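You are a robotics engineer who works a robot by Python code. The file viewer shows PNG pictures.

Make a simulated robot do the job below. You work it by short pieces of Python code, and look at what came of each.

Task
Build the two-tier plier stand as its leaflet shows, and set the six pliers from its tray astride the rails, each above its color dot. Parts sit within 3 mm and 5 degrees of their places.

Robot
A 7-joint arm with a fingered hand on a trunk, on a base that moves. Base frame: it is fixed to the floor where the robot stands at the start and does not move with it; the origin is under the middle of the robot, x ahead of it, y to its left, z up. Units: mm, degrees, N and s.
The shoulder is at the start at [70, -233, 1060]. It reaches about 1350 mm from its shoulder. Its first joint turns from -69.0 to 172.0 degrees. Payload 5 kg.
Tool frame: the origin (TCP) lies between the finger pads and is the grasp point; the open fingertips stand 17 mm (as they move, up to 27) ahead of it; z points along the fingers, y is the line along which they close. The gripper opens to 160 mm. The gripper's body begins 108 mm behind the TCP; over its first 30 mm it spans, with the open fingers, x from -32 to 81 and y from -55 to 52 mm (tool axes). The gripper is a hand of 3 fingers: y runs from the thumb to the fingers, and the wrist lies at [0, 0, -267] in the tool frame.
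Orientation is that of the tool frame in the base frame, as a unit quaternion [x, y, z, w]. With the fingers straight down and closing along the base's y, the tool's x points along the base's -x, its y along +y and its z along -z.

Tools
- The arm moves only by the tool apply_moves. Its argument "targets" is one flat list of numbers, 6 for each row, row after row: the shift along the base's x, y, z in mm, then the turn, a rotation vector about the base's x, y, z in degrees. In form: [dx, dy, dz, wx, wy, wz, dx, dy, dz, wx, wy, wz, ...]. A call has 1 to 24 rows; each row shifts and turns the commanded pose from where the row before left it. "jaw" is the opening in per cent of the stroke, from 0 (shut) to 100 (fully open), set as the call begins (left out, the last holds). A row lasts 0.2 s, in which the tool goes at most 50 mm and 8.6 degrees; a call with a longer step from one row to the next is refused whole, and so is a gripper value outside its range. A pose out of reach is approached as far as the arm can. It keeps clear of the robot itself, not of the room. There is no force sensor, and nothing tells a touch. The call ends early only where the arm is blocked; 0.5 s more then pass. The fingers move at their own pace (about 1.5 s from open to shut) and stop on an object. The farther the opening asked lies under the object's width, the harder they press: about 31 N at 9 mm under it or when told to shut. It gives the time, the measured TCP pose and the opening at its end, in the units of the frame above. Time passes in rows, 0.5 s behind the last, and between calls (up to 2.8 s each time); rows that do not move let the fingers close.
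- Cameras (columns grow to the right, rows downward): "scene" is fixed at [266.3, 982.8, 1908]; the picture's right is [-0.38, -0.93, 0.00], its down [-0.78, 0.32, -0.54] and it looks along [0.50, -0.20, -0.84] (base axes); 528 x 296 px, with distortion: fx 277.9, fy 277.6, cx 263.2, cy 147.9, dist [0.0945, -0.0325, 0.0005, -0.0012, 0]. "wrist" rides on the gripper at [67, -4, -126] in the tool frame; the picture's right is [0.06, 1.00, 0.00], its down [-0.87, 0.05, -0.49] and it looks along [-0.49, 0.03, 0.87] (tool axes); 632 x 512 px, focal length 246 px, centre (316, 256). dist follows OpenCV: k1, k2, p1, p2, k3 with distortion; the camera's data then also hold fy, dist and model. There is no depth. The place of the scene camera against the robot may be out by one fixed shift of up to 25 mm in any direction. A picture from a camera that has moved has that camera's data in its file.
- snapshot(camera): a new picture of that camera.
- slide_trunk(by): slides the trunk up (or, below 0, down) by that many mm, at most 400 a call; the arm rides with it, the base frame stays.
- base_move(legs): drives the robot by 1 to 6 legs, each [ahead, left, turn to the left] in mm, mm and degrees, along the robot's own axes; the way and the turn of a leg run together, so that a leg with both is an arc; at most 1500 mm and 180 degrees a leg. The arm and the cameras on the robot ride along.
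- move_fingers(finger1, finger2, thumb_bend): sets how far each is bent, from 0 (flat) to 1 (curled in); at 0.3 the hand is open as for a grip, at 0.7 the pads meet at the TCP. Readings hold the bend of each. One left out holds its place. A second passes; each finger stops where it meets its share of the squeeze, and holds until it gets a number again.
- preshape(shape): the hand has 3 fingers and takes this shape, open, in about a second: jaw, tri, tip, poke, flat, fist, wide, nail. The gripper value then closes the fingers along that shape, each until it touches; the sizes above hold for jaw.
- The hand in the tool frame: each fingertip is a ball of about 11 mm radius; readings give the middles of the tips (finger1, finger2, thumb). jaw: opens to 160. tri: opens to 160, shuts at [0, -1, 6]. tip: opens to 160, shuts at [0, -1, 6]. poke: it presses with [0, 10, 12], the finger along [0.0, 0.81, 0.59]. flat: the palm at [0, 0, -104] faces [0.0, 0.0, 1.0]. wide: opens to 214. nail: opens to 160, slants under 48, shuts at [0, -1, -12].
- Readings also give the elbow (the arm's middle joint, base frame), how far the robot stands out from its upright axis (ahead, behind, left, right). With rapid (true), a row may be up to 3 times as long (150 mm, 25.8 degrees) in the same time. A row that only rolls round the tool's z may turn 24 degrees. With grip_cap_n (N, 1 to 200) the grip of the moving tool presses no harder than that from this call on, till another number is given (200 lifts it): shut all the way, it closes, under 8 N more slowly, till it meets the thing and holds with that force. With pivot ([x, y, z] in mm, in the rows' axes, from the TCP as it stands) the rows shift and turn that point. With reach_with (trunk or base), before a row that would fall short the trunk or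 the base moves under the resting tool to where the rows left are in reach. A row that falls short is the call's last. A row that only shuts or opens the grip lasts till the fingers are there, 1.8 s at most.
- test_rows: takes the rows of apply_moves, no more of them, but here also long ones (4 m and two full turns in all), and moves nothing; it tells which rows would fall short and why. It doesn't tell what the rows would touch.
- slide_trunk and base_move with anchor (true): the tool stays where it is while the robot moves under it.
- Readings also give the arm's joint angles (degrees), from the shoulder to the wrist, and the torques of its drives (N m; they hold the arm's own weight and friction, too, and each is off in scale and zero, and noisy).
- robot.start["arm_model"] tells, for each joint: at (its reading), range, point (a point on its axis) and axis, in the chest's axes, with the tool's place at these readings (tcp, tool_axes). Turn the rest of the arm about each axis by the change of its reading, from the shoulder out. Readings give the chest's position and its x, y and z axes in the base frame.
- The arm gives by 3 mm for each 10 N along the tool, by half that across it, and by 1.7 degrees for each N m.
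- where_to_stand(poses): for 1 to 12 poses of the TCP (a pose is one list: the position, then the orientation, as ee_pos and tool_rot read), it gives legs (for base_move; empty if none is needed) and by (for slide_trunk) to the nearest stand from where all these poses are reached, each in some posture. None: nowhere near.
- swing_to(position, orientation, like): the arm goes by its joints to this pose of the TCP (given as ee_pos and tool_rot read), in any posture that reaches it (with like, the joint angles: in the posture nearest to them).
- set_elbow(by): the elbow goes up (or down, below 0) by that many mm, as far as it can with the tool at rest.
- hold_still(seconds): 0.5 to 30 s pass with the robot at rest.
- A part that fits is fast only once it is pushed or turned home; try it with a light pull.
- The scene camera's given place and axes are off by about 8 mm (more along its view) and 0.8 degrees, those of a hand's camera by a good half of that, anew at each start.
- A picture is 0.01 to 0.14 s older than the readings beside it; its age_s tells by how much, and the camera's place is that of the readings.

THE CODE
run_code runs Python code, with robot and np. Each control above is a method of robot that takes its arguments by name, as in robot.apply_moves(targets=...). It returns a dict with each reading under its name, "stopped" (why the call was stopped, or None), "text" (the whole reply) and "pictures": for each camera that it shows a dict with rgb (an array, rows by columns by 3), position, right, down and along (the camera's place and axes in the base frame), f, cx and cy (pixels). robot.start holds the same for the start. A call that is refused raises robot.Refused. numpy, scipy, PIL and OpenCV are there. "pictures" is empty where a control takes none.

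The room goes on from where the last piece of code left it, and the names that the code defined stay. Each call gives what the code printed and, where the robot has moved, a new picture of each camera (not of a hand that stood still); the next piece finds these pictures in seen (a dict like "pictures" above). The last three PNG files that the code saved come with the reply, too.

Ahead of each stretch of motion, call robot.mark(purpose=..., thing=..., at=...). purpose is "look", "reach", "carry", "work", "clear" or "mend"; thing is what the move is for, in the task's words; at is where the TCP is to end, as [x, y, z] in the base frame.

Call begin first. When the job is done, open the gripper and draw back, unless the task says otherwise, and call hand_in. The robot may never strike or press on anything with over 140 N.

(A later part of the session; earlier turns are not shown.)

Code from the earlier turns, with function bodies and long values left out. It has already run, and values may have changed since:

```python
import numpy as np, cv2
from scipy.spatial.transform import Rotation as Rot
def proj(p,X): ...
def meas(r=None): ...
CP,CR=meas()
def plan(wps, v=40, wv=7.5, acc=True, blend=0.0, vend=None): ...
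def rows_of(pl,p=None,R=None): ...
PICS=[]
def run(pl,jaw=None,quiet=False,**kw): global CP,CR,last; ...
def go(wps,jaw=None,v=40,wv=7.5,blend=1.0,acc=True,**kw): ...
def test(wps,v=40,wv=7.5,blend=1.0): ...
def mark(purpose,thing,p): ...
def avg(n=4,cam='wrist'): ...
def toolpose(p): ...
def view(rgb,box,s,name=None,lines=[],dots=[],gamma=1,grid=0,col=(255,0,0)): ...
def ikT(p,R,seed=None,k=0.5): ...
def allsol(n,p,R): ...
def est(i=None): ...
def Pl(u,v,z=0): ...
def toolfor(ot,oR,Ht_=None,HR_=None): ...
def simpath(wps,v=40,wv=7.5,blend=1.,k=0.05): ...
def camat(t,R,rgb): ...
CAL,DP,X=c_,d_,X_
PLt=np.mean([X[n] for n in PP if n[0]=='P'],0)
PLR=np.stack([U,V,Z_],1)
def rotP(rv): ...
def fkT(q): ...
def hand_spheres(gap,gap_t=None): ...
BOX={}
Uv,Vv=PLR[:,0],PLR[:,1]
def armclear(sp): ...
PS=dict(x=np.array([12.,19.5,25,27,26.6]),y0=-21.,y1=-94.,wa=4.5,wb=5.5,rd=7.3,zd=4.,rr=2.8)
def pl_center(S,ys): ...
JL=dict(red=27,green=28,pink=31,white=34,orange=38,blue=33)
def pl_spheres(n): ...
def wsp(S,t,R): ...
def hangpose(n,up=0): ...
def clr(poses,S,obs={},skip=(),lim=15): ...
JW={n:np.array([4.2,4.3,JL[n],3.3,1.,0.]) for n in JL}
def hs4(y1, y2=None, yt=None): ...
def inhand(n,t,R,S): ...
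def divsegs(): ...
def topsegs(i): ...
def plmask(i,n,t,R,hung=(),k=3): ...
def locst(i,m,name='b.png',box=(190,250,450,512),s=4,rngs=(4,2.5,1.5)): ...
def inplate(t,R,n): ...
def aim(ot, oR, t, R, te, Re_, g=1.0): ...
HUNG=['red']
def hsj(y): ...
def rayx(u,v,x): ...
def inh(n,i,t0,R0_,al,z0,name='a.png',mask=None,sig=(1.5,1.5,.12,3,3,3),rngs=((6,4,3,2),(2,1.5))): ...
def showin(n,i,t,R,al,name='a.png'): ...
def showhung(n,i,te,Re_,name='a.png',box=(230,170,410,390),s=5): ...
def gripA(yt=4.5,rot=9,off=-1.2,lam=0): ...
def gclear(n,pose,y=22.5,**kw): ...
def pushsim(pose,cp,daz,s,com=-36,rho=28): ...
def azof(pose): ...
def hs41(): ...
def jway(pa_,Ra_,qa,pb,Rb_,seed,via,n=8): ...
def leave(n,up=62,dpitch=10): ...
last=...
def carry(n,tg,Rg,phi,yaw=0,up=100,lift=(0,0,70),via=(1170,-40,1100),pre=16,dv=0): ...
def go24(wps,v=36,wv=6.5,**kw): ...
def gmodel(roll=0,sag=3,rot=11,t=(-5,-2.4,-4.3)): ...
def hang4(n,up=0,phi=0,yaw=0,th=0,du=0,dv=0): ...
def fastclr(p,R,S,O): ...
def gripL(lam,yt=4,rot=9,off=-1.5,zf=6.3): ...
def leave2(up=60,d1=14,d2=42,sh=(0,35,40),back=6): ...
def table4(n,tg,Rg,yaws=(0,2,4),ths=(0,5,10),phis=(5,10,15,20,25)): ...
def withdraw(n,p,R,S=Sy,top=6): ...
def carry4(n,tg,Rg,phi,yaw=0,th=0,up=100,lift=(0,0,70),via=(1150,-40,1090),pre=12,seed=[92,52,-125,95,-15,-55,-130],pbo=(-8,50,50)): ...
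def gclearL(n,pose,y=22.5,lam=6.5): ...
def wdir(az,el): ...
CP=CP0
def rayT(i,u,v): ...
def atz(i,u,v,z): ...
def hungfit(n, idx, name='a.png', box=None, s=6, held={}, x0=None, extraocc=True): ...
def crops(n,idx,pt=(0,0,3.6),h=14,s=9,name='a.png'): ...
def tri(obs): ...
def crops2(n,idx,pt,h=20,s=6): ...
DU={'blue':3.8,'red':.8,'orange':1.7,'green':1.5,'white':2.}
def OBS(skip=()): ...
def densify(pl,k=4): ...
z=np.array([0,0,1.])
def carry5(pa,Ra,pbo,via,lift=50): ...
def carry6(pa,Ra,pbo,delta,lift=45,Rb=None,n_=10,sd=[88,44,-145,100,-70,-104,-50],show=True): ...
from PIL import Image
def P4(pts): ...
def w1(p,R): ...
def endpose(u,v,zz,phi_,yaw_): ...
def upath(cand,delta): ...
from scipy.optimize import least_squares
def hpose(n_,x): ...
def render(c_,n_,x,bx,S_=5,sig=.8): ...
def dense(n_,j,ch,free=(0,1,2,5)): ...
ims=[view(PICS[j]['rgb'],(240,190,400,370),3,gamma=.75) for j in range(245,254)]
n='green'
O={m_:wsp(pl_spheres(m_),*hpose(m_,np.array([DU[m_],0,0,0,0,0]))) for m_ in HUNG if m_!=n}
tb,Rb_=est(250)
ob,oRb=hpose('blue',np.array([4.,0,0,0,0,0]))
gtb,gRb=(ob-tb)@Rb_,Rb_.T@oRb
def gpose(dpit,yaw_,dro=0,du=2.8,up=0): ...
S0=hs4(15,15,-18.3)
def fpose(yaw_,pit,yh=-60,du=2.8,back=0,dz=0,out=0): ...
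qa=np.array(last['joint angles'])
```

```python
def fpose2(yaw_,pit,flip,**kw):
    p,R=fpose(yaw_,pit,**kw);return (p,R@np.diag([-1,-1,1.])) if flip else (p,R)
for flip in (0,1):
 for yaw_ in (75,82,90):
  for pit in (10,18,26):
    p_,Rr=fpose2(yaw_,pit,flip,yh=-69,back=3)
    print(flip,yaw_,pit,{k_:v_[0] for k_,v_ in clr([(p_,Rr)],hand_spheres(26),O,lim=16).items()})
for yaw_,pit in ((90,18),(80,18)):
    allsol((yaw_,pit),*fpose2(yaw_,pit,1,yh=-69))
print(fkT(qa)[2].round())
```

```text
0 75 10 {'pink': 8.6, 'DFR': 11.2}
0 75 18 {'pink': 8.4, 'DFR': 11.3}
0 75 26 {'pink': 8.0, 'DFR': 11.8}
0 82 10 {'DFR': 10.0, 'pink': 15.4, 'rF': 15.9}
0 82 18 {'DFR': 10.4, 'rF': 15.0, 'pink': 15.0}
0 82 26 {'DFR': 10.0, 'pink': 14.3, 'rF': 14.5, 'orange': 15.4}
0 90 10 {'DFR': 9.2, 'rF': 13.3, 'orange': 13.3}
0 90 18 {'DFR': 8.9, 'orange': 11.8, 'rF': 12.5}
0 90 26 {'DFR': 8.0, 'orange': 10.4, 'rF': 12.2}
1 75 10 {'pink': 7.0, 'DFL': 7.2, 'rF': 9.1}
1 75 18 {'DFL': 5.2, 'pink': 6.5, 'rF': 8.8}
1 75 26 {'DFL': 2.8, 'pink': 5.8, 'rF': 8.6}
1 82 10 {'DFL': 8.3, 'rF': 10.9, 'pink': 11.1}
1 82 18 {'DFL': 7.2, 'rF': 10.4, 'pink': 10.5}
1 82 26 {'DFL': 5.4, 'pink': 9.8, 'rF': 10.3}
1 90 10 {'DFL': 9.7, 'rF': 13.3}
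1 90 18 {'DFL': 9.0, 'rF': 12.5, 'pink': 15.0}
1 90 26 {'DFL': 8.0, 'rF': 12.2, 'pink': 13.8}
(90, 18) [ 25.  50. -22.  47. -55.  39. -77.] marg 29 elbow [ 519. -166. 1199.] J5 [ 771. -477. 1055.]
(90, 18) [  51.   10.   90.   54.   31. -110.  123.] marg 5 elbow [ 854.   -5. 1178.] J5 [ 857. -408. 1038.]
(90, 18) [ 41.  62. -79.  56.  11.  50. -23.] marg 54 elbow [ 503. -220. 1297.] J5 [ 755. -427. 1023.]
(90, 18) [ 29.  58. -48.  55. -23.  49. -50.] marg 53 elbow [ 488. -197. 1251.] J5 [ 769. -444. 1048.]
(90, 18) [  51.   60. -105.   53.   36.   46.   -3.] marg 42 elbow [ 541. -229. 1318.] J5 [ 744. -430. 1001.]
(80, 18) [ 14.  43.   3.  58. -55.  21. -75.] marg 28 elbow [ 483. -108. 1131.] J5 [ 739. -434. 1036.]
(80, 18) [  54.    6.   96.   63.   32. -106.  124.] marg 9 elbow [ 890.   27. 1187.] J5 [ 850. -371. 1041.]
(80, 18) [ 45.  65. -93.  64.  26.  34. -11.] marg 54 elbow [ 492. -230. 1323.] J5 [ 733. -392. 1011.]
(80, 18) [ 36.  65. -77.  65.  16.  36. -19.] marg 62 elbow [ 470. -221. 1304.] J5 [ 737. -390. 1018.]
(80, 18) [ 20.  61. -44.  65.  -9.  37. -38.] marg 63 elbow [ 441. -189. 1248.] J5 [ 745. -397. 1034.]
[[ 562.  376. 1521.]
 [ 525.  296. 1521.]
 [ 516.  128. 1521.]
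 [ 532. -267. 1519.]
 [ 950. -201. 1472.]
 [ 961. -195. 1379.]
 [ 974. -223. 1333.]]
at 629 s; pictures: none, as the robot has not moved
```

```python
pp_,Rpp=fpose2(90,22,1,yh=-69,back=70,dz=6)
def jpath(qa,qb,pe_,Re4,delta=np.zeros(7),off=(0,0,0),n_=12):
    qc=(qa+qb)/2+2*np.array(delta,float);w=[];a_=fkT(qa)[0];b_=fkT(qb)[0]
    for f in np.linspace(0,1,n_+1)[1:]:
        q=(1-f)**2*qa+2*f*(1-f)*qc+f*f*qb;p,R,_=fkT(q);w.append((p+(CP-a_)*(1-f)+(pe_-b_)*f+np.array(off)*4*f*(1-f),R))
    w[-1]=(pe_,Re4);return w
for sd in ([41,62,-79,56,11,50,-23],[51,60,-105,53,36,46,-3],[29,58,-48,55,-23,49,-50]):
    qb,e_,_=ikT(pp_,Rpp,sd,.05);w=jpath(qa,qb,pp_,Rpp)
    print(qb.round(),round(e_,1),[((p-PLt)@PLR).round().astype(int).tolist() for p,_ in w])
    pl=plan(w,v=36,wv=7.5);sp=simpath(w,v=36,wv=7.5);armclear(sp)
    print(len(pl),clr(pl,hand_spheres(160),OBS(),lim=50),clr(pl,hand_spheres(40),OBS(),lim=50));test(w,v=36,wv=7.5)
```

```text
[ 42.  69. -82.  63.   8.  49. -24.] 0.0 [[-66, -68, 257], [-69, -51, 217], [-69, -35, 183], [-65, -21, 156], [-57, -12, 134], [-46, -9, 117], [-33, -12, 105], [-20, -23, 95], [-9, -40, 89], [0, -65, 84], [4, -97, 81], [3, -134, 78]]
arm min l [-267. -450. -493. -475.] min z [1338. 1083. 1027. 1007.] margin 9.0 end [ 37.  69. -72.  63.   1.  49. -29.   0.]
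20 {'fL': (-18.2, 15, [-15, 89, -2]), 'pfL': (-16.1, 14, [-15, 82, -25]), 'rF': (-14.6, 14, [-15, 84, -17]), 'orange': (-13.4, 15, [0, -84, -20]), 'blue': (-12.5, 9, [0, -89, -4]), 'DBR': (-11.8, 11, [0, -92, 4]), 'fR': (-6.6, 16, [0, -92, 4]), 'pfR': (-6.6, 16, [0, -92, 4]), 'rB': (-1.2, 11, [0, -92, 4]), 'red': (5.3, 13, [0, -92, 4]), 'pink': (5.9, 16, [15, 89, -2]), 'DFR': (7.4, 14, [0, -78, -36]), 'green': (17.8, 13, [0, -62, -71]), 'pbR': (20.6, 14, [0, -92, 4]), 'DBL': (21.4, 8, [0, -92, 4]), 'bR': (29.3, 14, [0, -92, 4]), 'DFL': (35.9, 15, [-15, 68, -62]), 'white': (40.0, 6, [0, -92, 4]), 'bL': (41.4, 14, [-15, 91, 6]), 'plate': (42.6, 15, [15, 91, 6]), 'pbL': (48.2, 13, [-15, 84, -17])} {'DFR': (-16.2, 15, [0, -44, -23]), 'DFL': (-15.3, 16, [-15, 31, 6]), 'rF': (-14.3, 15, [0, -38, -9]), 'pink': (-13.4, 9, [15, 31, 6]), 'fL': (-3.2, 12, [-15, 47, -19]), 'pfL': (-0.6, 12, [-15, 47, -19]), 'green': (0.4, 13, [0, -49, -32]), 'DBL': (5.0, 10, [0, -32, 4]), 'blue': (7.7, 12, [0, -32, 4]), 'white': (10.1, 13, [-15, 31, 6]), 'orange': (13.5, 14, [0, -65, -59]), 'pbL': (18.2, 10, [-15, 31, 6]), 'rB': (20.0, 10, [0, -32, 4]), 'bL': (26.8, 11, [-15, 31, 6]), 'DBR': (29.1, 13, [0, -32, 4]), 'pfR': (34.4, 16, [0, -54, -41]), 'fR': (41.5, 15, [0, -60, -50]), 'red': (49.3, 14, [0, -32, 4])}
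20 every row is in reach
fingertips at the last pose, as now bent (base frame): [[979.0, 284.0, 913.0], [986.0, 293.0, 940.0], [1133.0, 184.0, 927.0]]
[  56.   68. -108.   61.   29.   46.   -8.] 0.0 [[-62, -66, 254], [-61, -48, 211], [-56, -31, 175], [-47, -18, 146], [-34, -10, 123], [-20, -8, 106], [-6, -13, 94], [6, -26, 87], [15, -44, 82], [18, -69, 80], [14, -99, 79], [3, -134, 78]]
arm min l [-267. -450. -493. -475.] min z [1340. 1082. 1027. 1007.] margin 9.0 end [ 38.  69. -74.  63.   2.  49. -29.   0.]
20 {'fL': (-16.9, 12, [-15, 84, -17]), 'pfL': (-16.6, 12, [-15, 82, -25]), 'rF': (-15.5, 12, [-15, 78, -34]), 'pfR': (-14.2, 16, [0, -89, -4]), 'pink': (-13.0, 15, [15, 84, -17]), 'orange': (-12.8, 14, [0, -75, -44]), 'fR': (-12.5, 15, [0, -92, 4]), 'DBR': (-12.2, 10, [0, -92, 4]), 'blue': (-7.1, 8, [0, -89, -4]), 'red': (-0.9, 12, [0, -92, 4]), 'rB': (2.2, 11, [0, -92, 4]), 'pbR': (4.6, 13, [0, -92, 4]), 'bR': (15.2, 13, [0, -92, 4]), 'DFR': (15.7, 14, [0, -68, -61]), 'DFL': (16.3, 15, [-15, 71, -53]), 'white': (22.7, 14, [-15, 91, 6]), 'green': (24.9, 13, [0, -55, -81]), 'bL': (30.8, 13, [-15, 91, 6]), 'plate': (33.4, 14, [15, 91, 6]), 'DBL': (33.7, 7, [0, -92, 4]), 'pbL': (45.5, 12, [-15, 78, -34])} {'DFL': (-16.7, 15, [-15, 43, -13]), 'pink': (-15.5, 13, [-15, 55, -48]), 'rF': (-14.7, 11, [15, 43, -13]), 'DFR': (-12.8, 14, [0, -38, -9]), 'green': (-1.0, 16, [15, 31, 6]), 'orange': (-0.5, 14, [0, -60, -50]), 'blue': (3.5, 11, [0, -32, 4]), 'fL': (5.1, 10, [-15, 47, -19]), 'pfL': (7.4, 11, [-15, 50, -29]), 'white': (8.1, 11, [-15, 31, 6]), 'DBL': (9.1, 8, [0, -32, 4]), 'DBR': (16.3, 12, [0, -32, 4]), 'rB': (21.0, 10, [0, -32, 4]), 'pfR': (21.8, 16, [0, -49, -32]), 'fR': (24.3, 15, [0, -54, -41]), 'pbL': (27.0, 9, [-15, 31, 6]), 'red': (30.6, 14, [0, -32, 4]), 'bL':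 (35.4, 10, [-15, 31, 6]), 'plate': (48.6, 16, [15, 31, 6])}
20 every row is in reach
fingertips at the last pose, as now bent (base frame): [[980.0, 284.0, 912.0], [986.0, 293.0, 940.0], [1133.0, 184.0, 927.0]]
[ 25.  65. -46.  61. -24.  47. -48.] 0.0 [[-67, -68, 265], [-74, -50, 229], [-78, -34, 199], [-80, -20, 174], [-77, -9, 153], [-72, -4, 136], [-62, -5, 122], [-50, -14, 110], [-36, -31, 100], [-22, -57, 92], [-8, -91, 84], [3, -134, 78]]
arm min l [-267. -452. -493. -475.] min z [1332. 1086. 1027. 1007.] margin 9.0 end [ 35.  69. -68.  63.  -3.  49. -32.   0.]
20 {'blue': (-11.6, 11, [0, -89, -4]), 'DBR': (-10.1, 13, [0, -92, 4]), 'orange': (-10.0, 16, [0, -92, 4]), 'pfL': (-9.9, 16, [-15, 89, -2]), 'rF': (-8.4, 15, [-15, 91, 6]), 'rB': (-7.9, 12, [0, -92, 4]), 'fL': (-3.8, 16, [-15, 91, 6]), 'DFR': (-2.2, 15, [0, -78, -36]), 'pfR': (4.4, 17, [0, -92, 4]), 'DBL': (9.3, 9, [0, -92, 4]), 'fR': (10.5, 16, [0, -92, 4]), 'green': (10.9, 14, [0, -68, -61]), 'red': (14.9, 14, [0, -92, 4]), 'pink': (25.3, 16, [15, 89, -2]), 'white': (29.7, 7, [0, -92, 4]), 'pbR': (38.4, 15, [0, -92, 4]), 'bR': (42.9, 14, [0, -92, 4]), 'DFL': (45.9, 14, [0, -62, -71])} {'rF': (-13.7, 13, [15, 39, -6]), 'green': (-13.5, 15, [0, -35, -2]), 'pink': (-11.8, 15, [-15, 31, 6]), 'fL': (-7.7, 12, [15, 47, -19]), 'DFR': (-6.2, 15, [0, -54, -41]), 'pfL': (-5.6, 13, [15, 50, -29]), 'DBL': (-1.4, 11, [0, -32, 4]), 'DFL': (1.9, 16, [-15, 31, 6]), 'white': (9.1, 10, [0, -32, 4]), 'pbL': (10.2, 11, [-15, 31, 6]), 'rB': (10.9, 10, [0, -32, 4]), 'blue': (16.9, 13, [0, -32, 4]), 'bL': (23.5, 12, [-15, 31, 6]), 'orange': (24.8, 15, [0, -65, -59]), 'DBR': (36.9, 12, [0, -60, -50]), 'pfR': (45.3, 16, [0, -60, -50])}
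20 every row is in reach
fingertips at the last pose, as now bent (base frame): [[979.0, 284.0, 913.0], [986.0, 293.0, 940.0], [1133.0, 184.0, 927.0]]
at 629 s; pictures: scene, wrist
```

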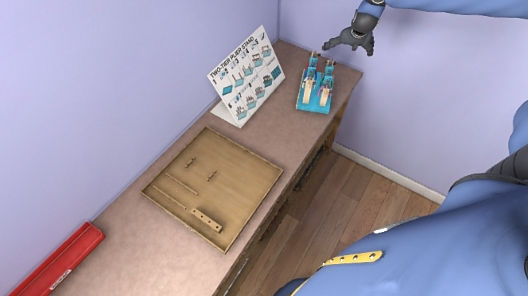

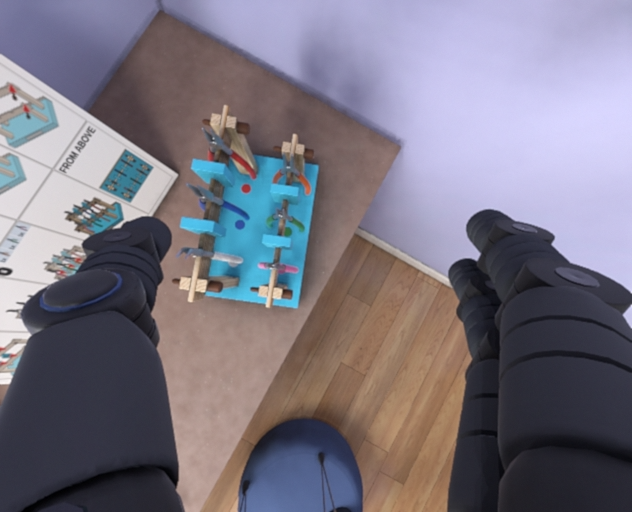

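```python
qb=ikT(pp_,Rpp,[41,62,-79,56,11,50,-23],.05)[0];w=jpath(qa,qb,pp_,Rpp)
via=Pl(-30,-145,205);cp_=2*via-(CP+pp_)/2
W4=[((1-f)**2*CP+2*f*(1-f)*cp_+f*f*pp_,R) for (p,R),f in zip(w,np.linspace(0,1,13)[1:])]
pl=plan(W4,v=30,wv=7.5);sp=simpath(W4,v=30,wv=7.5);armclear(sp);print(sp[::3].round())
print(len(pl),clr(pl,hand_spheres(160),OBS(),lim=60),clr(pl,hand_spheres(40),OBS(),lim=60))
pf_,Rf_=fpose2(90,15,1,yh=-69,back=4)
print(robot.test_rows(targets=[float(x) for x in np.concatenate(rows_of(pl+[((pp_+pf_)/2,Rpp),(pf_,Rf_)]))])['text'])
print(clr([(pp_+(pf_-pp_)*f,Rot.from_rotvec(Rot.from_matrix(Rf_@Rpp.T).as_rotvec()*f).as_matrix()@Rpp) for f in np.linspace(0,1,10)],hand_spheres(28),OBS(),lim=25))
```

```text
arm min l [-267. -448. -493. -475.] min z [1353. 1075. 1027. 1007.] margin 9.0 end [ 44.  69. -85.  62.  11.  49. -22.   0.]
[[  91.   69.  -97.  106.  -75.  -33. -104.    0.]
 [  88.   73.  -94.  103.  -69.  -22.  -97.    0.]
 [  84.   77.  -92.   98.  -60.   -9.  -88.    0.]
 [  79.   80.  -92.   94.  -50.    4.  -78.    0.]
 [  71.   82.  -92.   88.  -35.   17.  -64.    0.]
 [  60.   80.  -92.   81.  -15.   31.  -46.    0.]
 [  46.   71.  -87.   66.    9.   46.  -24.    0.]]
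20 {'pfL': (39.8, 19, [-15, 91, 6]), 'pfR': (48.0, 19, [0, -92, 4]), 'pink': (50.3, 19, [-15, 91, 6]), 'fL': (54.8, 19, [-15, 91, 6]), 'orange': (54.9, 19, [0, -92, 4])} {'DFL': (51.6, 19, [-15, 31, 6]), 'green': (54.0, 19, [-15, 31, 6]), 'orange': (57.6, 19, [0, -32, 4]), 'pink': (57.6, 19, [-15, 31, 6]), 'DFR': (58.7, 19, [0, -32, 4])}
every row is in reach
fingertips at the last pose, as now bent (base frame): [[1015.0, 336.0, 881.0], [1020.0, 342.0, 910.0], [1168.0, 235.0, 896.0]]
{'DFL': (9.1, 8, [-15, 25, 6]), 'green': (9.5, 9, [15, 25, 6]), 'rF': (13.3, 9, [-15, 25, 6]), 'pink': (15.8, 9, [-15, 44, -18]), 'orange': (17.8, 9, [0, -36, -16]), 'plate': (19.8, 9, [15, 25, 6]), 'DFR': (23.5, 8, [0, -26, 4])}
at 629 s; pictures: scene, wrist
```

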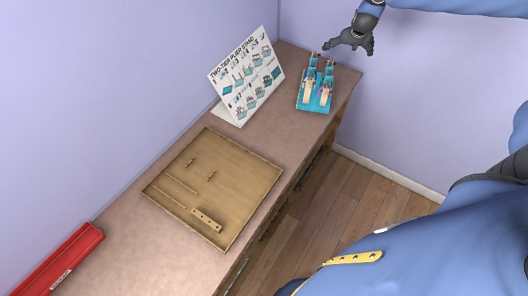

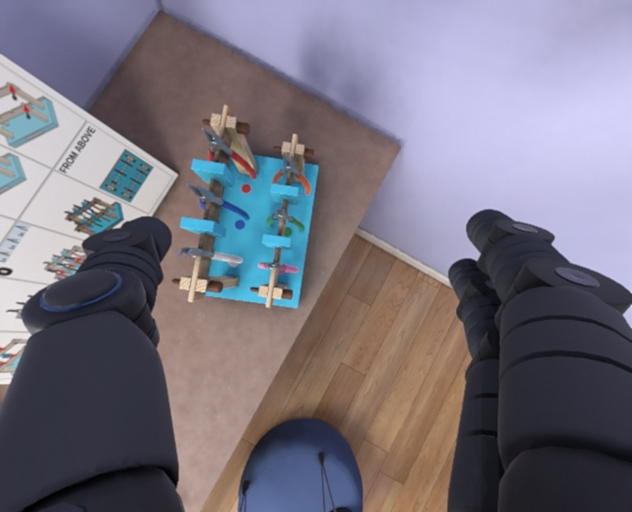

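```python
mark('mend','green pliers',pf_)
last=robot.preshape(shape='jaw')
print(meas(last)[0],CP)
run(pl,jaw=18)
avg();i=len(PICS)-1;print(PICS[i]['tips'])
```

```text
[1024.4  -332.27 1155.4 ] [1024.76 -329.47 1154.49]
t 635.0 pos [1001.84 -406.36  928.5 ] err [ 0.59 -0.93  0.99] rot err [-0.17  0.45  0.11] gap 27.1 q [45.0, 70.0, -85.8, 63.2, 10.2, 48.2, -22.1] stopped None
pic 264
[[ 14.9  25.3   6.6]
 [-14.8  24.7   5.5]
 [  0.4 -26.9   5.4]]
at 635 s; pictures: scene, wrist
```

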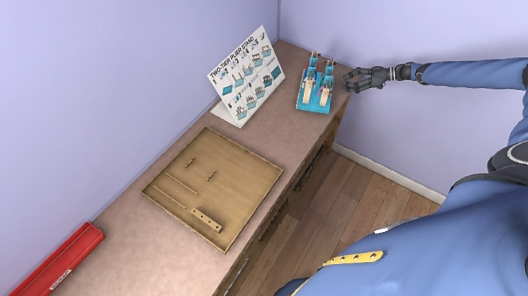

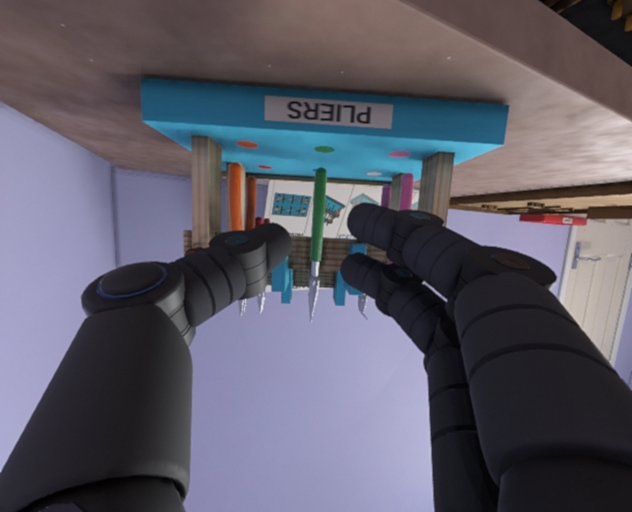

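```python
c_=camat(*toolpose(PICS[i]),PICS[i]['rgb'])
Image.fromarray(view(PICS[i]['rgb'],(180,120,470,330),6,gamma=.8)[::-1,::-1]).save('a.png')
print({k_:(((BOX[k_][0]-PLt)@PLR).round(1),BOX[k_][2]) for k_ in('plate','fL','fR')})
```

```text
{'plate': (array([  0. ,   0. , -13.5]), array([130. ,  80. ,  13.5])), 'fL': (array([-100.,  -42.,   53.]), array([ 7., 15., 53.])), 'fR': (array([100., -42.,  53.]), array([ 7., 15., 53.]))}
at 635 s; pictures: a.png
```

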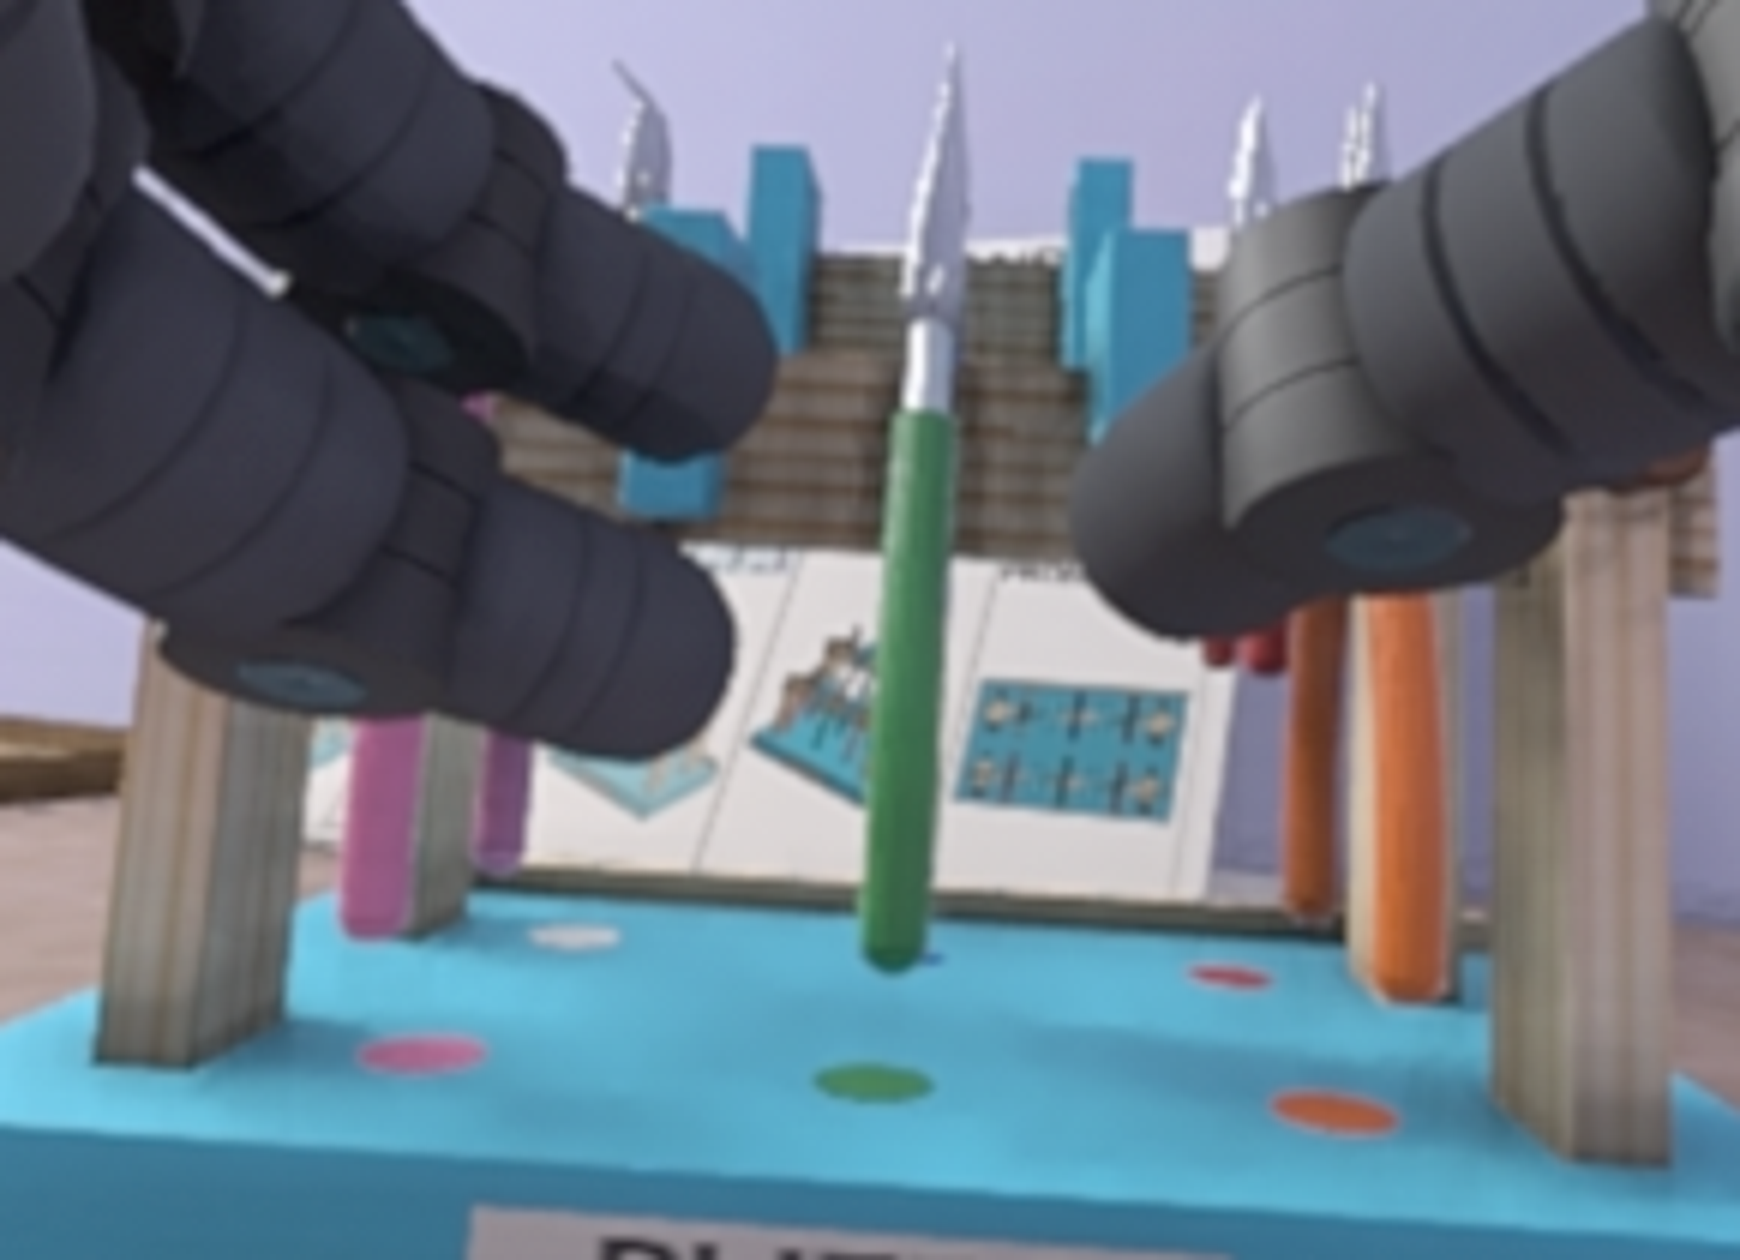

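```python
def px(x,y): return np.array([470-x/6-.5,330-y/6-.5])
zb=((BOX['DBL'][0]-PLt)@PLR)[2]+BOX['DBL'][2][2]
pts=[((422,1055),(-66.1,-42,0)),((874,1083),(0,-42,0)),((1335,1113),(66.1,-42,0)),((575,937),(-66.1,42,0)),((1230,977),(66.1,42,0)),
((753,146),(-39.3,24,zb)),((806,148),(-27.3,24,zb)),((1080,158),(27.3,24,zb)),((1132,161),(39.3,24,zb)),((1110,229),(27.3,-60,123.6)),((1189,232),(39.3,-60,123.6)),((724,211),(-27.3,-60,123.6)),((620,514),(-39.3,-60,80)),((708,518),(-27.3,-60,80)),((94,1062),(-107,-57,0)),((1671,1164),(107,-57,0))]
uv=np.array([px(*a) for a,_ in pts]);XX=np.array([Pl(*b) for _,b in pts])
def f(d):
    DP[i]=d;return np.r_[(proj(camat(*est(i),PICS[i]['rgb']),XX)-uv).ravel()/.4,d[:3]/3,d[3:]/.5]
s_=least_squares(f,np.zeros(6));f(s_.x);print(s_.x.round(2),(s_.fun[:-6]*.4).round(1))
def atv(j,uv_,v):
    c_=camat(*est(j),PICS[j]['rgb']);d=c_['along']+c_['right']*(uv_[0]-c_['cx'])/c_['f']+c_['down']*(uv_[1]-c_['cy'])/c_['f']
    o=(c_['position']-PLt)@PLR;d=d@PLR;return (o+d*(v-o[1])/d[1]).round(1)
for nm,xy,v in [('green tip',(891,940),-68.5),('green mid',(906,700),-67.5),('sleeve top',(923,414),-54),('shank',(930,335),-48),('pivot',(934,265),-42),('jaw tip (blue)',(953,45),42),('orange tip',(1409,960),-68.5),('orange mid',(1405,700),-67.5),('orange back',(1309,890),-15.5),('pink tip',(376,900),-68.5),('pink back',(498,845),-15.5)]:
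    print(nm,atv(i,px(*xy),v))
te,Re_=est(i);print(((te-PLt)@PLR).round(1),((pp_-PLt)@PLR).round(1))
```

```text
[-1.54 -0.94 -0.35  0.13  0.06  0.16] [-0.6  0.3 -0.1  0.1  0.3  0.1 -0.2  0.1 -0.   0.1  0.8  0.1 -0.1  0.   0.8 -0.2 -0.4 -0.1  0.6 -0.1 -0.3 -0.2 -0.5 -0.3 -0.2  0.7  0.4  0.6  0.1 -0.5 -0.2 -0.8]
green tip [  2.3 -68.5  25.5]
green mid [  2.6 -67.5  56.2]
sleeve top [  2.3 -54.   96.6]
shank [  2.5 -48.  109.5]
pivot [  2.3 -42.  121.8]
jaw tip (blue) [  0.8  42.  192.1]
orange tip [ 68.8 -68.5  26.9]
orange mid [ 68.1 -67.5  59.7]
orange back [ 68.1 -15.5  26.7]
pink tip [-65.5 -68.5  26.6]
pink back [-66.2 -15.5  26.1]
[   4.4 -135.7   78.9] [   2.8 -133.8   78. ]
at 635 s; pictures: none, as the robot has not moved
```

```python
pf_,Rf_=fpose2(90,15,1,yh=-69,back=5.5,du=1.7)
dp_=CP-te;dRv=Rot.from_matrix(CR@Re_.T).as_rotvec()
pn=pf_+.8*dp_;Rn=Rot.from_rotvec(.8*dRv).as_matrix()@Rf_
mark('mend','green pliers',pf_)
go([(pn,Rn)],v=14,wv=3)
avg();i=len(PICS)-1;print(PICS[i]['tips'])
Image.fromarray(view(PICS[i]['rgb'],(150,100,500,400),5,gamma=.8)[::-1,::-1]).save('a.png')
```

```text
t 636.9 pos [1058.09 -383.81  895.3 ] err [ 0.46 -2.16 -0.74] rot err [-0.02  0.19  0.13] gap 27.1 q [38.9, 61.4, -78.6, 54.8, 17.5, 51.8, -19.3] stopped None
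pic 265
[[ 14.9  25.3   6.6]
 [-14.8  24.7   5.5]
 [  0.4 -26.9   5.4]]
at 637 s; pictures: scene, wrist, a.png
```

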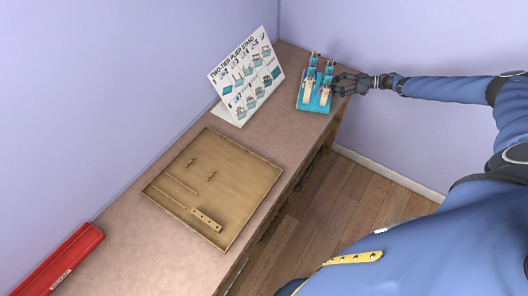

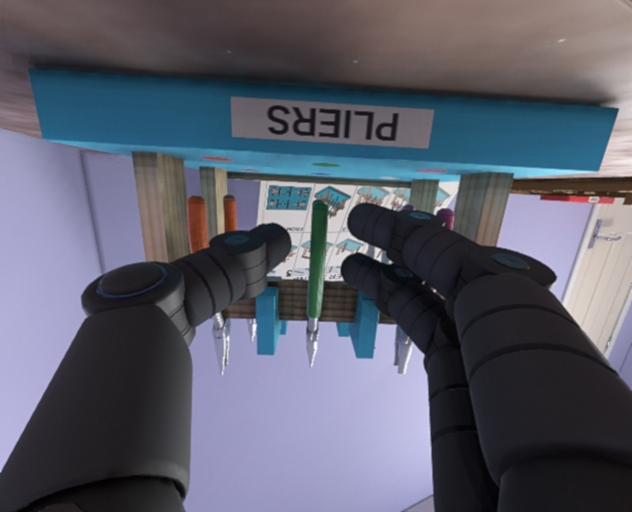

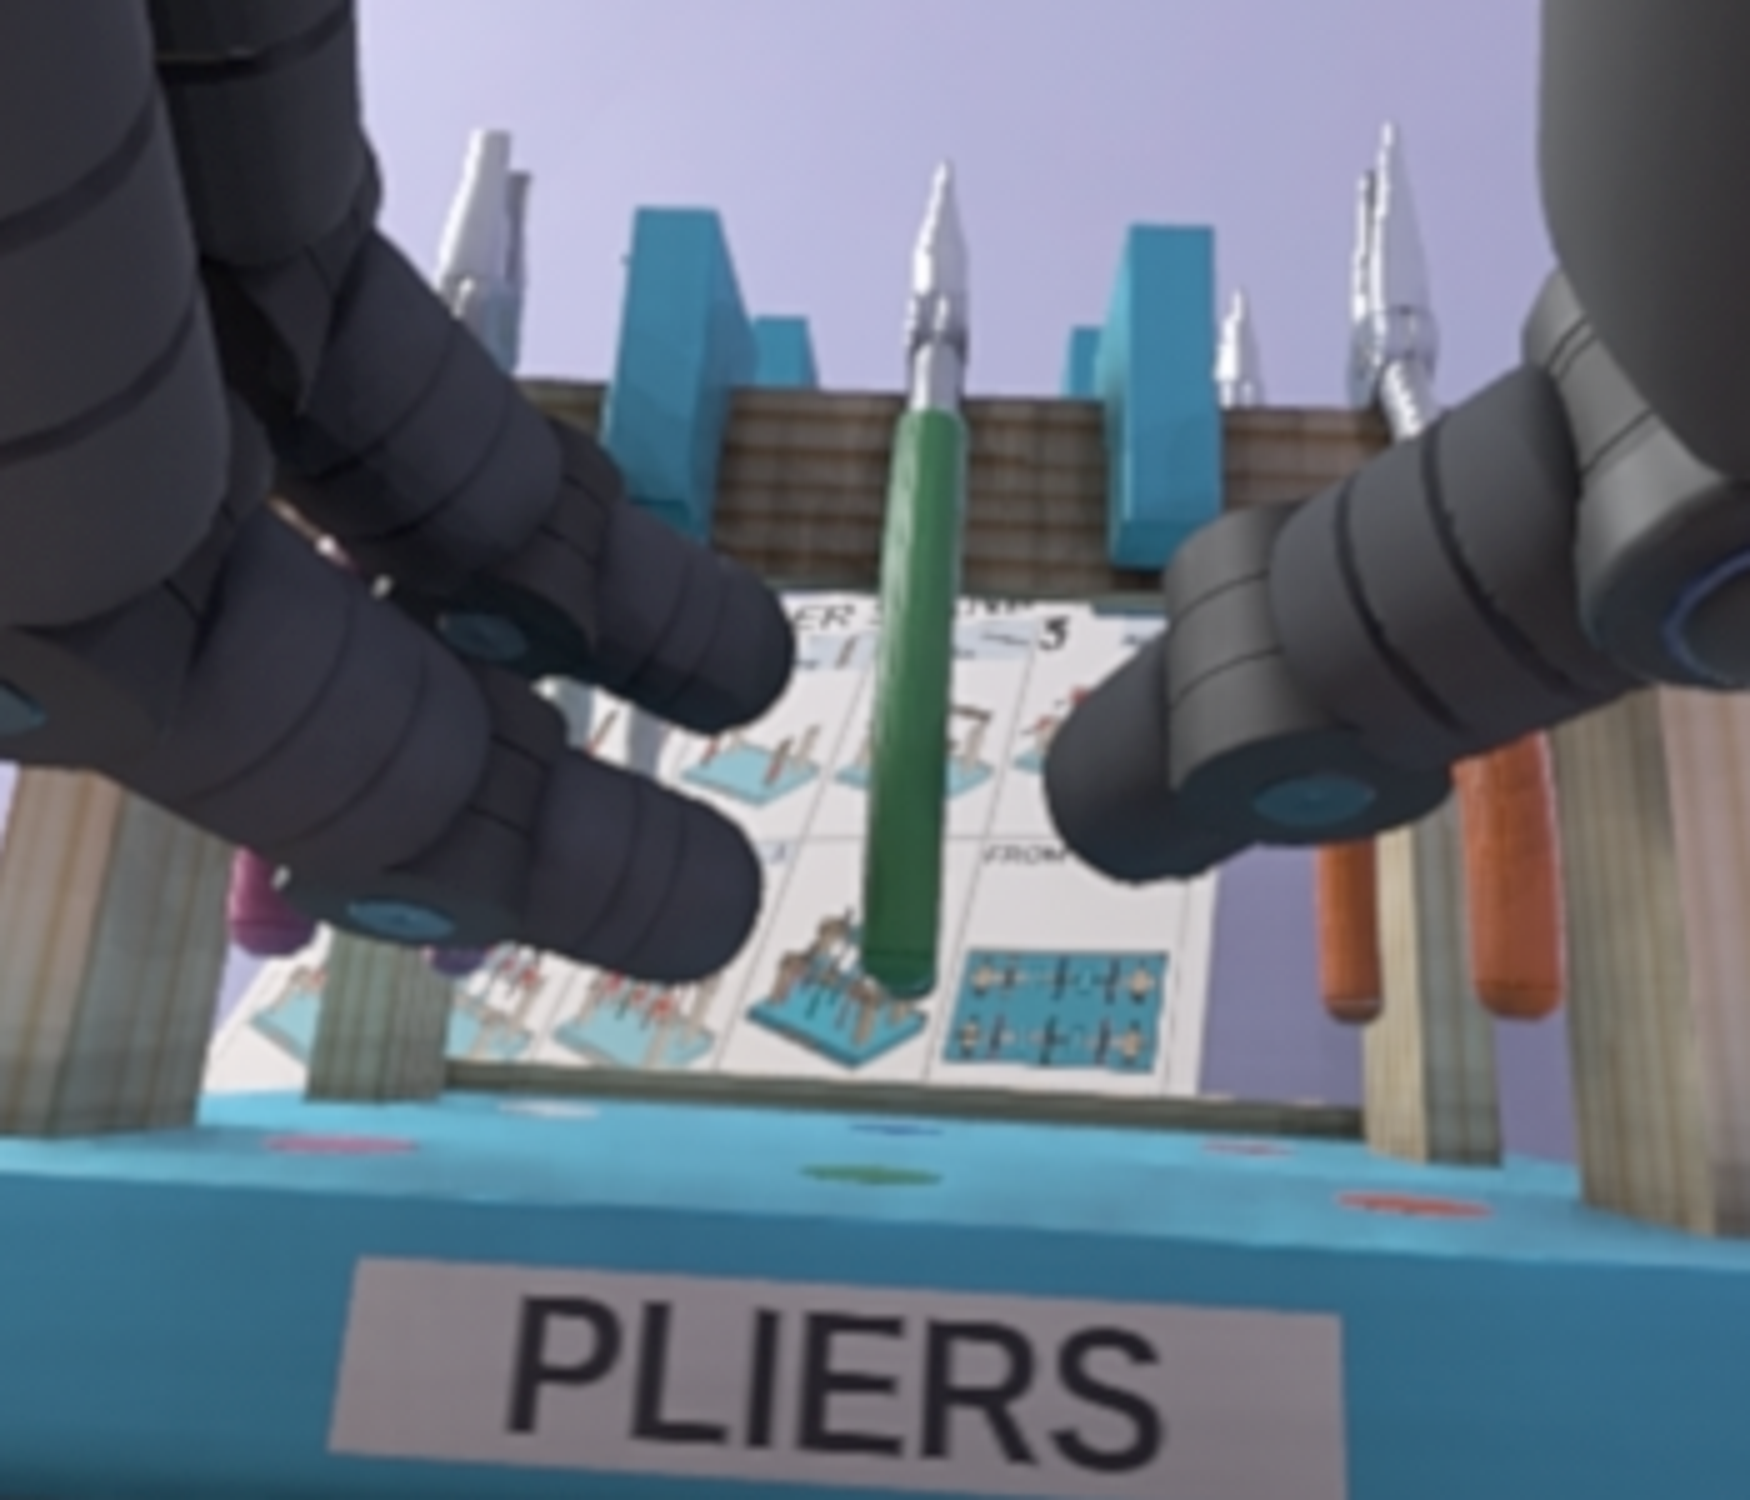

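```python
def px(x,y): return np.array([500-x/5-.5,400-y/5-.5])
def pnp(j,pts):
    uv=np.array([px(*a) for a,_ in pts]);XX=np.array([Pl(*b) for _,b in pts])
    def f(d):
        DP[j]=d;return np.r_[(proj(camat(*est(j),PICS[j]['rgb']),XX)-uv).ravel()/.4,d[:3]/3,d[3:]/.5]
    s_=least_squares(f,np.zeros(6));f(s_.x);print(s_.x.round(2),np.abs(s_.fun[:-6]*.4).max().round(1));return est(j)
pts=[((341,1144),(-66.1,-42,0)),((872,1174),(0,-42,0)),((1415,1206),(66.1,-42,0)),((548,1108),(-66.1,42,0)),((897,1130),(0,42,0)),((1247,1148),(66.1,42,0)),
((636,208),(-39.3,-60,123.6)),((716,210),(-27.3,-60,123.6)),((1130,226),(27.3,-60,123.6)),((1213,227),(39.3,-60,123.6)),((807,318),(-27.3,24,zb)),((1072,326),(27.3,24,zb))]
te,Re_=pnp(i,pts)
for nm,xy,v in [('green tip',(898,955),-68.5),('green mid',(910,720),-67.5),('sleeve top',(932,415),-54),('pivot',(938,325),-42),('jaw tip',(945,165),-46.5),('orange tip',(1518,975),-68.5),('orange back',(1349,995),-15.5),('orange jaw',(1388,125),-46.5),('pink tip',(275,915),-68.5)]:
    print(nm,atv(i,px(*xy),v))
print('tips',((te+PICS[i]['tips']@Re_.T-PLt)@PLR).round(1),'rod v',-42-pl_center(PS,np.array([-55.,-69,-84]))[0])
```

```text
[-1.78 -0.67 -0.16  0.3   0.2   0.1 ] 1.0
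green tip [  2.7 -68.5  25. ]
green mid [  2.5 -67.5  51.5]
sleeve top [  2.6 -54.   97.4]
pivot [  2.3 -42.  118.7]
jaw tip [  2.1 -46.5 142.8]
orange tip [ 68.7 -68.5  26.4]
orange back [ 67.7 -15.5  26.3]
orange jaw [ 68.1 -46.5 152.5]
pink tip [-65.6 -68.5  25.8]
tips [[-22.7 -72.8  30.3]
 [-21.9 -66.3  59.3]
 [ 29.6 -70.3  44.4]] rod v [-66.52 -68.87 -68.89]
at 637 s; pictures: none, as the robot has not moved
```

```python
p1=CP-Uv*1.1+Vv*1.5
run([(p1,CR)]*6,jaw=0,grip_cap_n=5)
avg();i=len(PICS)-1;print(PICS[i]['tips'])
Image.fromarray(view(PICS[i]['rgb'],(150,100,500,400),5,gamma=.8)[::-1,::-1]).save('a.png')
```

```text
t 638.3 pos [1057.21 -381.75  896.8 ] err [-1.43 -1.65  0.76] rot err [-0.09  0.2   0.21] gap 2.1 q [38.8, 61.5, -78.6, 55.2, 17.6, 51.5, -19.4] stopped None
pic 266
[[ 15.3  12.5   7.2]
 [-15.   13.1   5.7]
 [ -0.1 -13.1   6.1]]
at 638 s; pictures: scene, wrist, a.png
```

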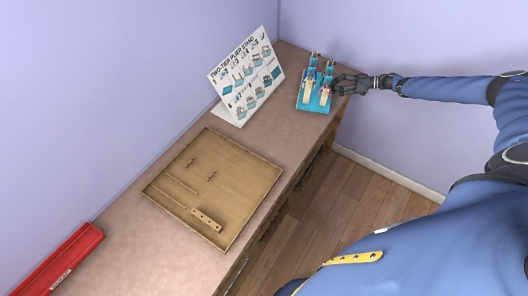

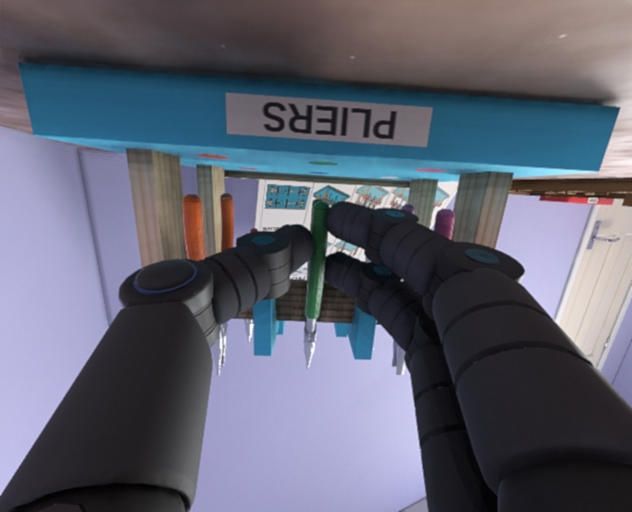

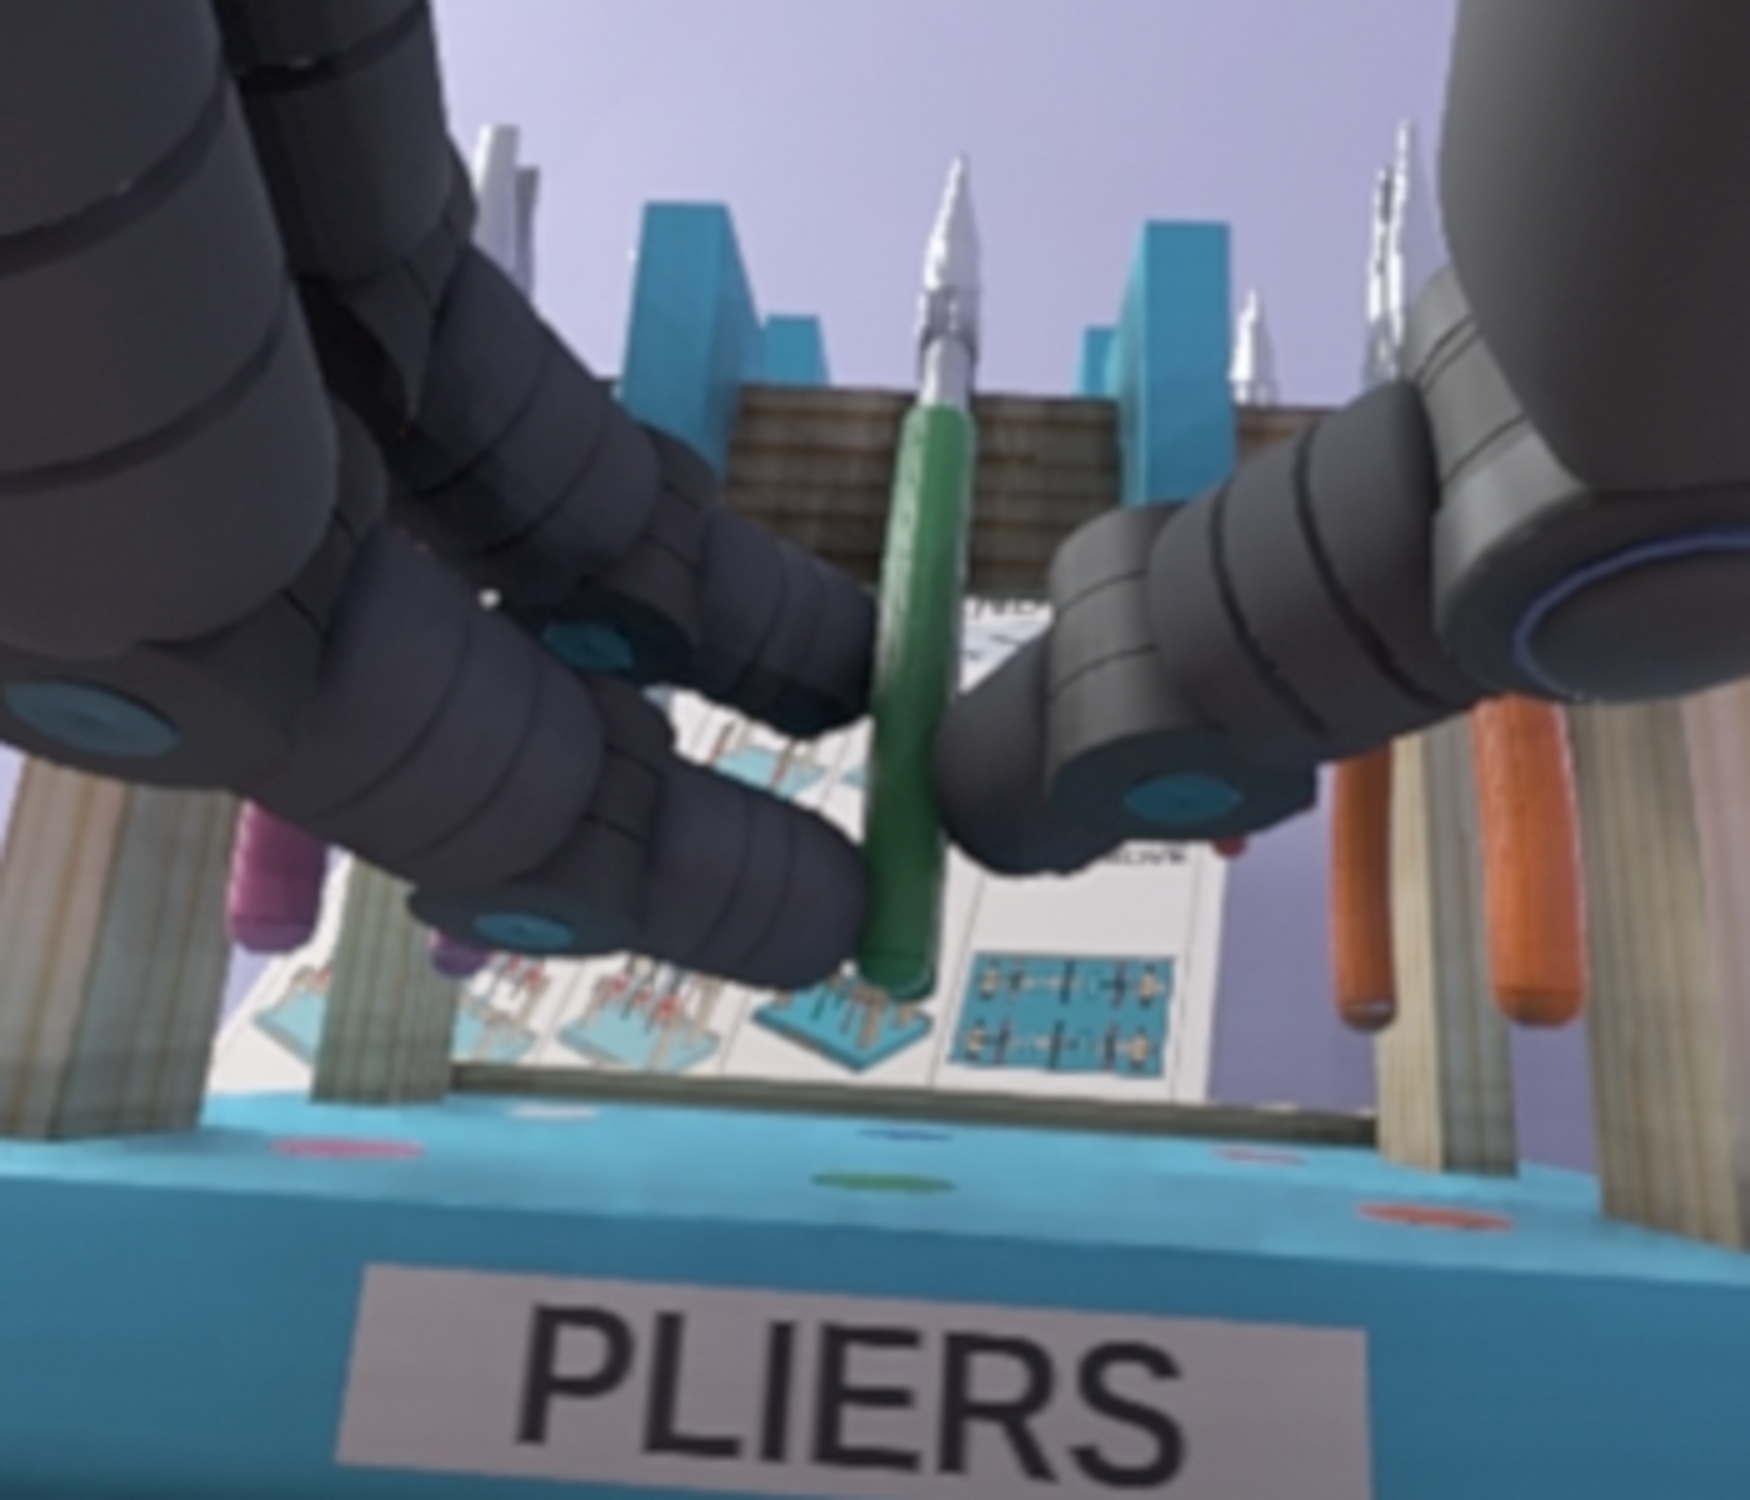

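```python
p0_=CP.copy()
run([(p0_+z*a-Uv*b,CR) for a,b in((1.5,0),(3,.4),(3.5,1.4),(3,2.3),(1.5,2.5),(0,2.5),(-.3,2.5))])
avg();i=len(PICS)-1;print(PICS[i]['tips'])
Image.fromarray(view(PICS[i]['rgb'],(150,100,500,400),5,gamma=.8)[::-1,::-1]).save('a.png')
```

```text
t 640.3 pos [1057.92 -380.54  896.3 ] err [ 0.16 -2.78  0.56] rot err [-0.12  0.11  0.03] gap 2.2 q [39.3, 61.2, -80.3, 54.8, 19.6, 51.4, -18.1] stopped None
pic 267
[[ 15.3  12.5   7.2]
 [-15.   12.8   7.2]
 [ -0.1 -13.1   6.1]]
at 642 s; pictures: scene, wrist, a.png
```

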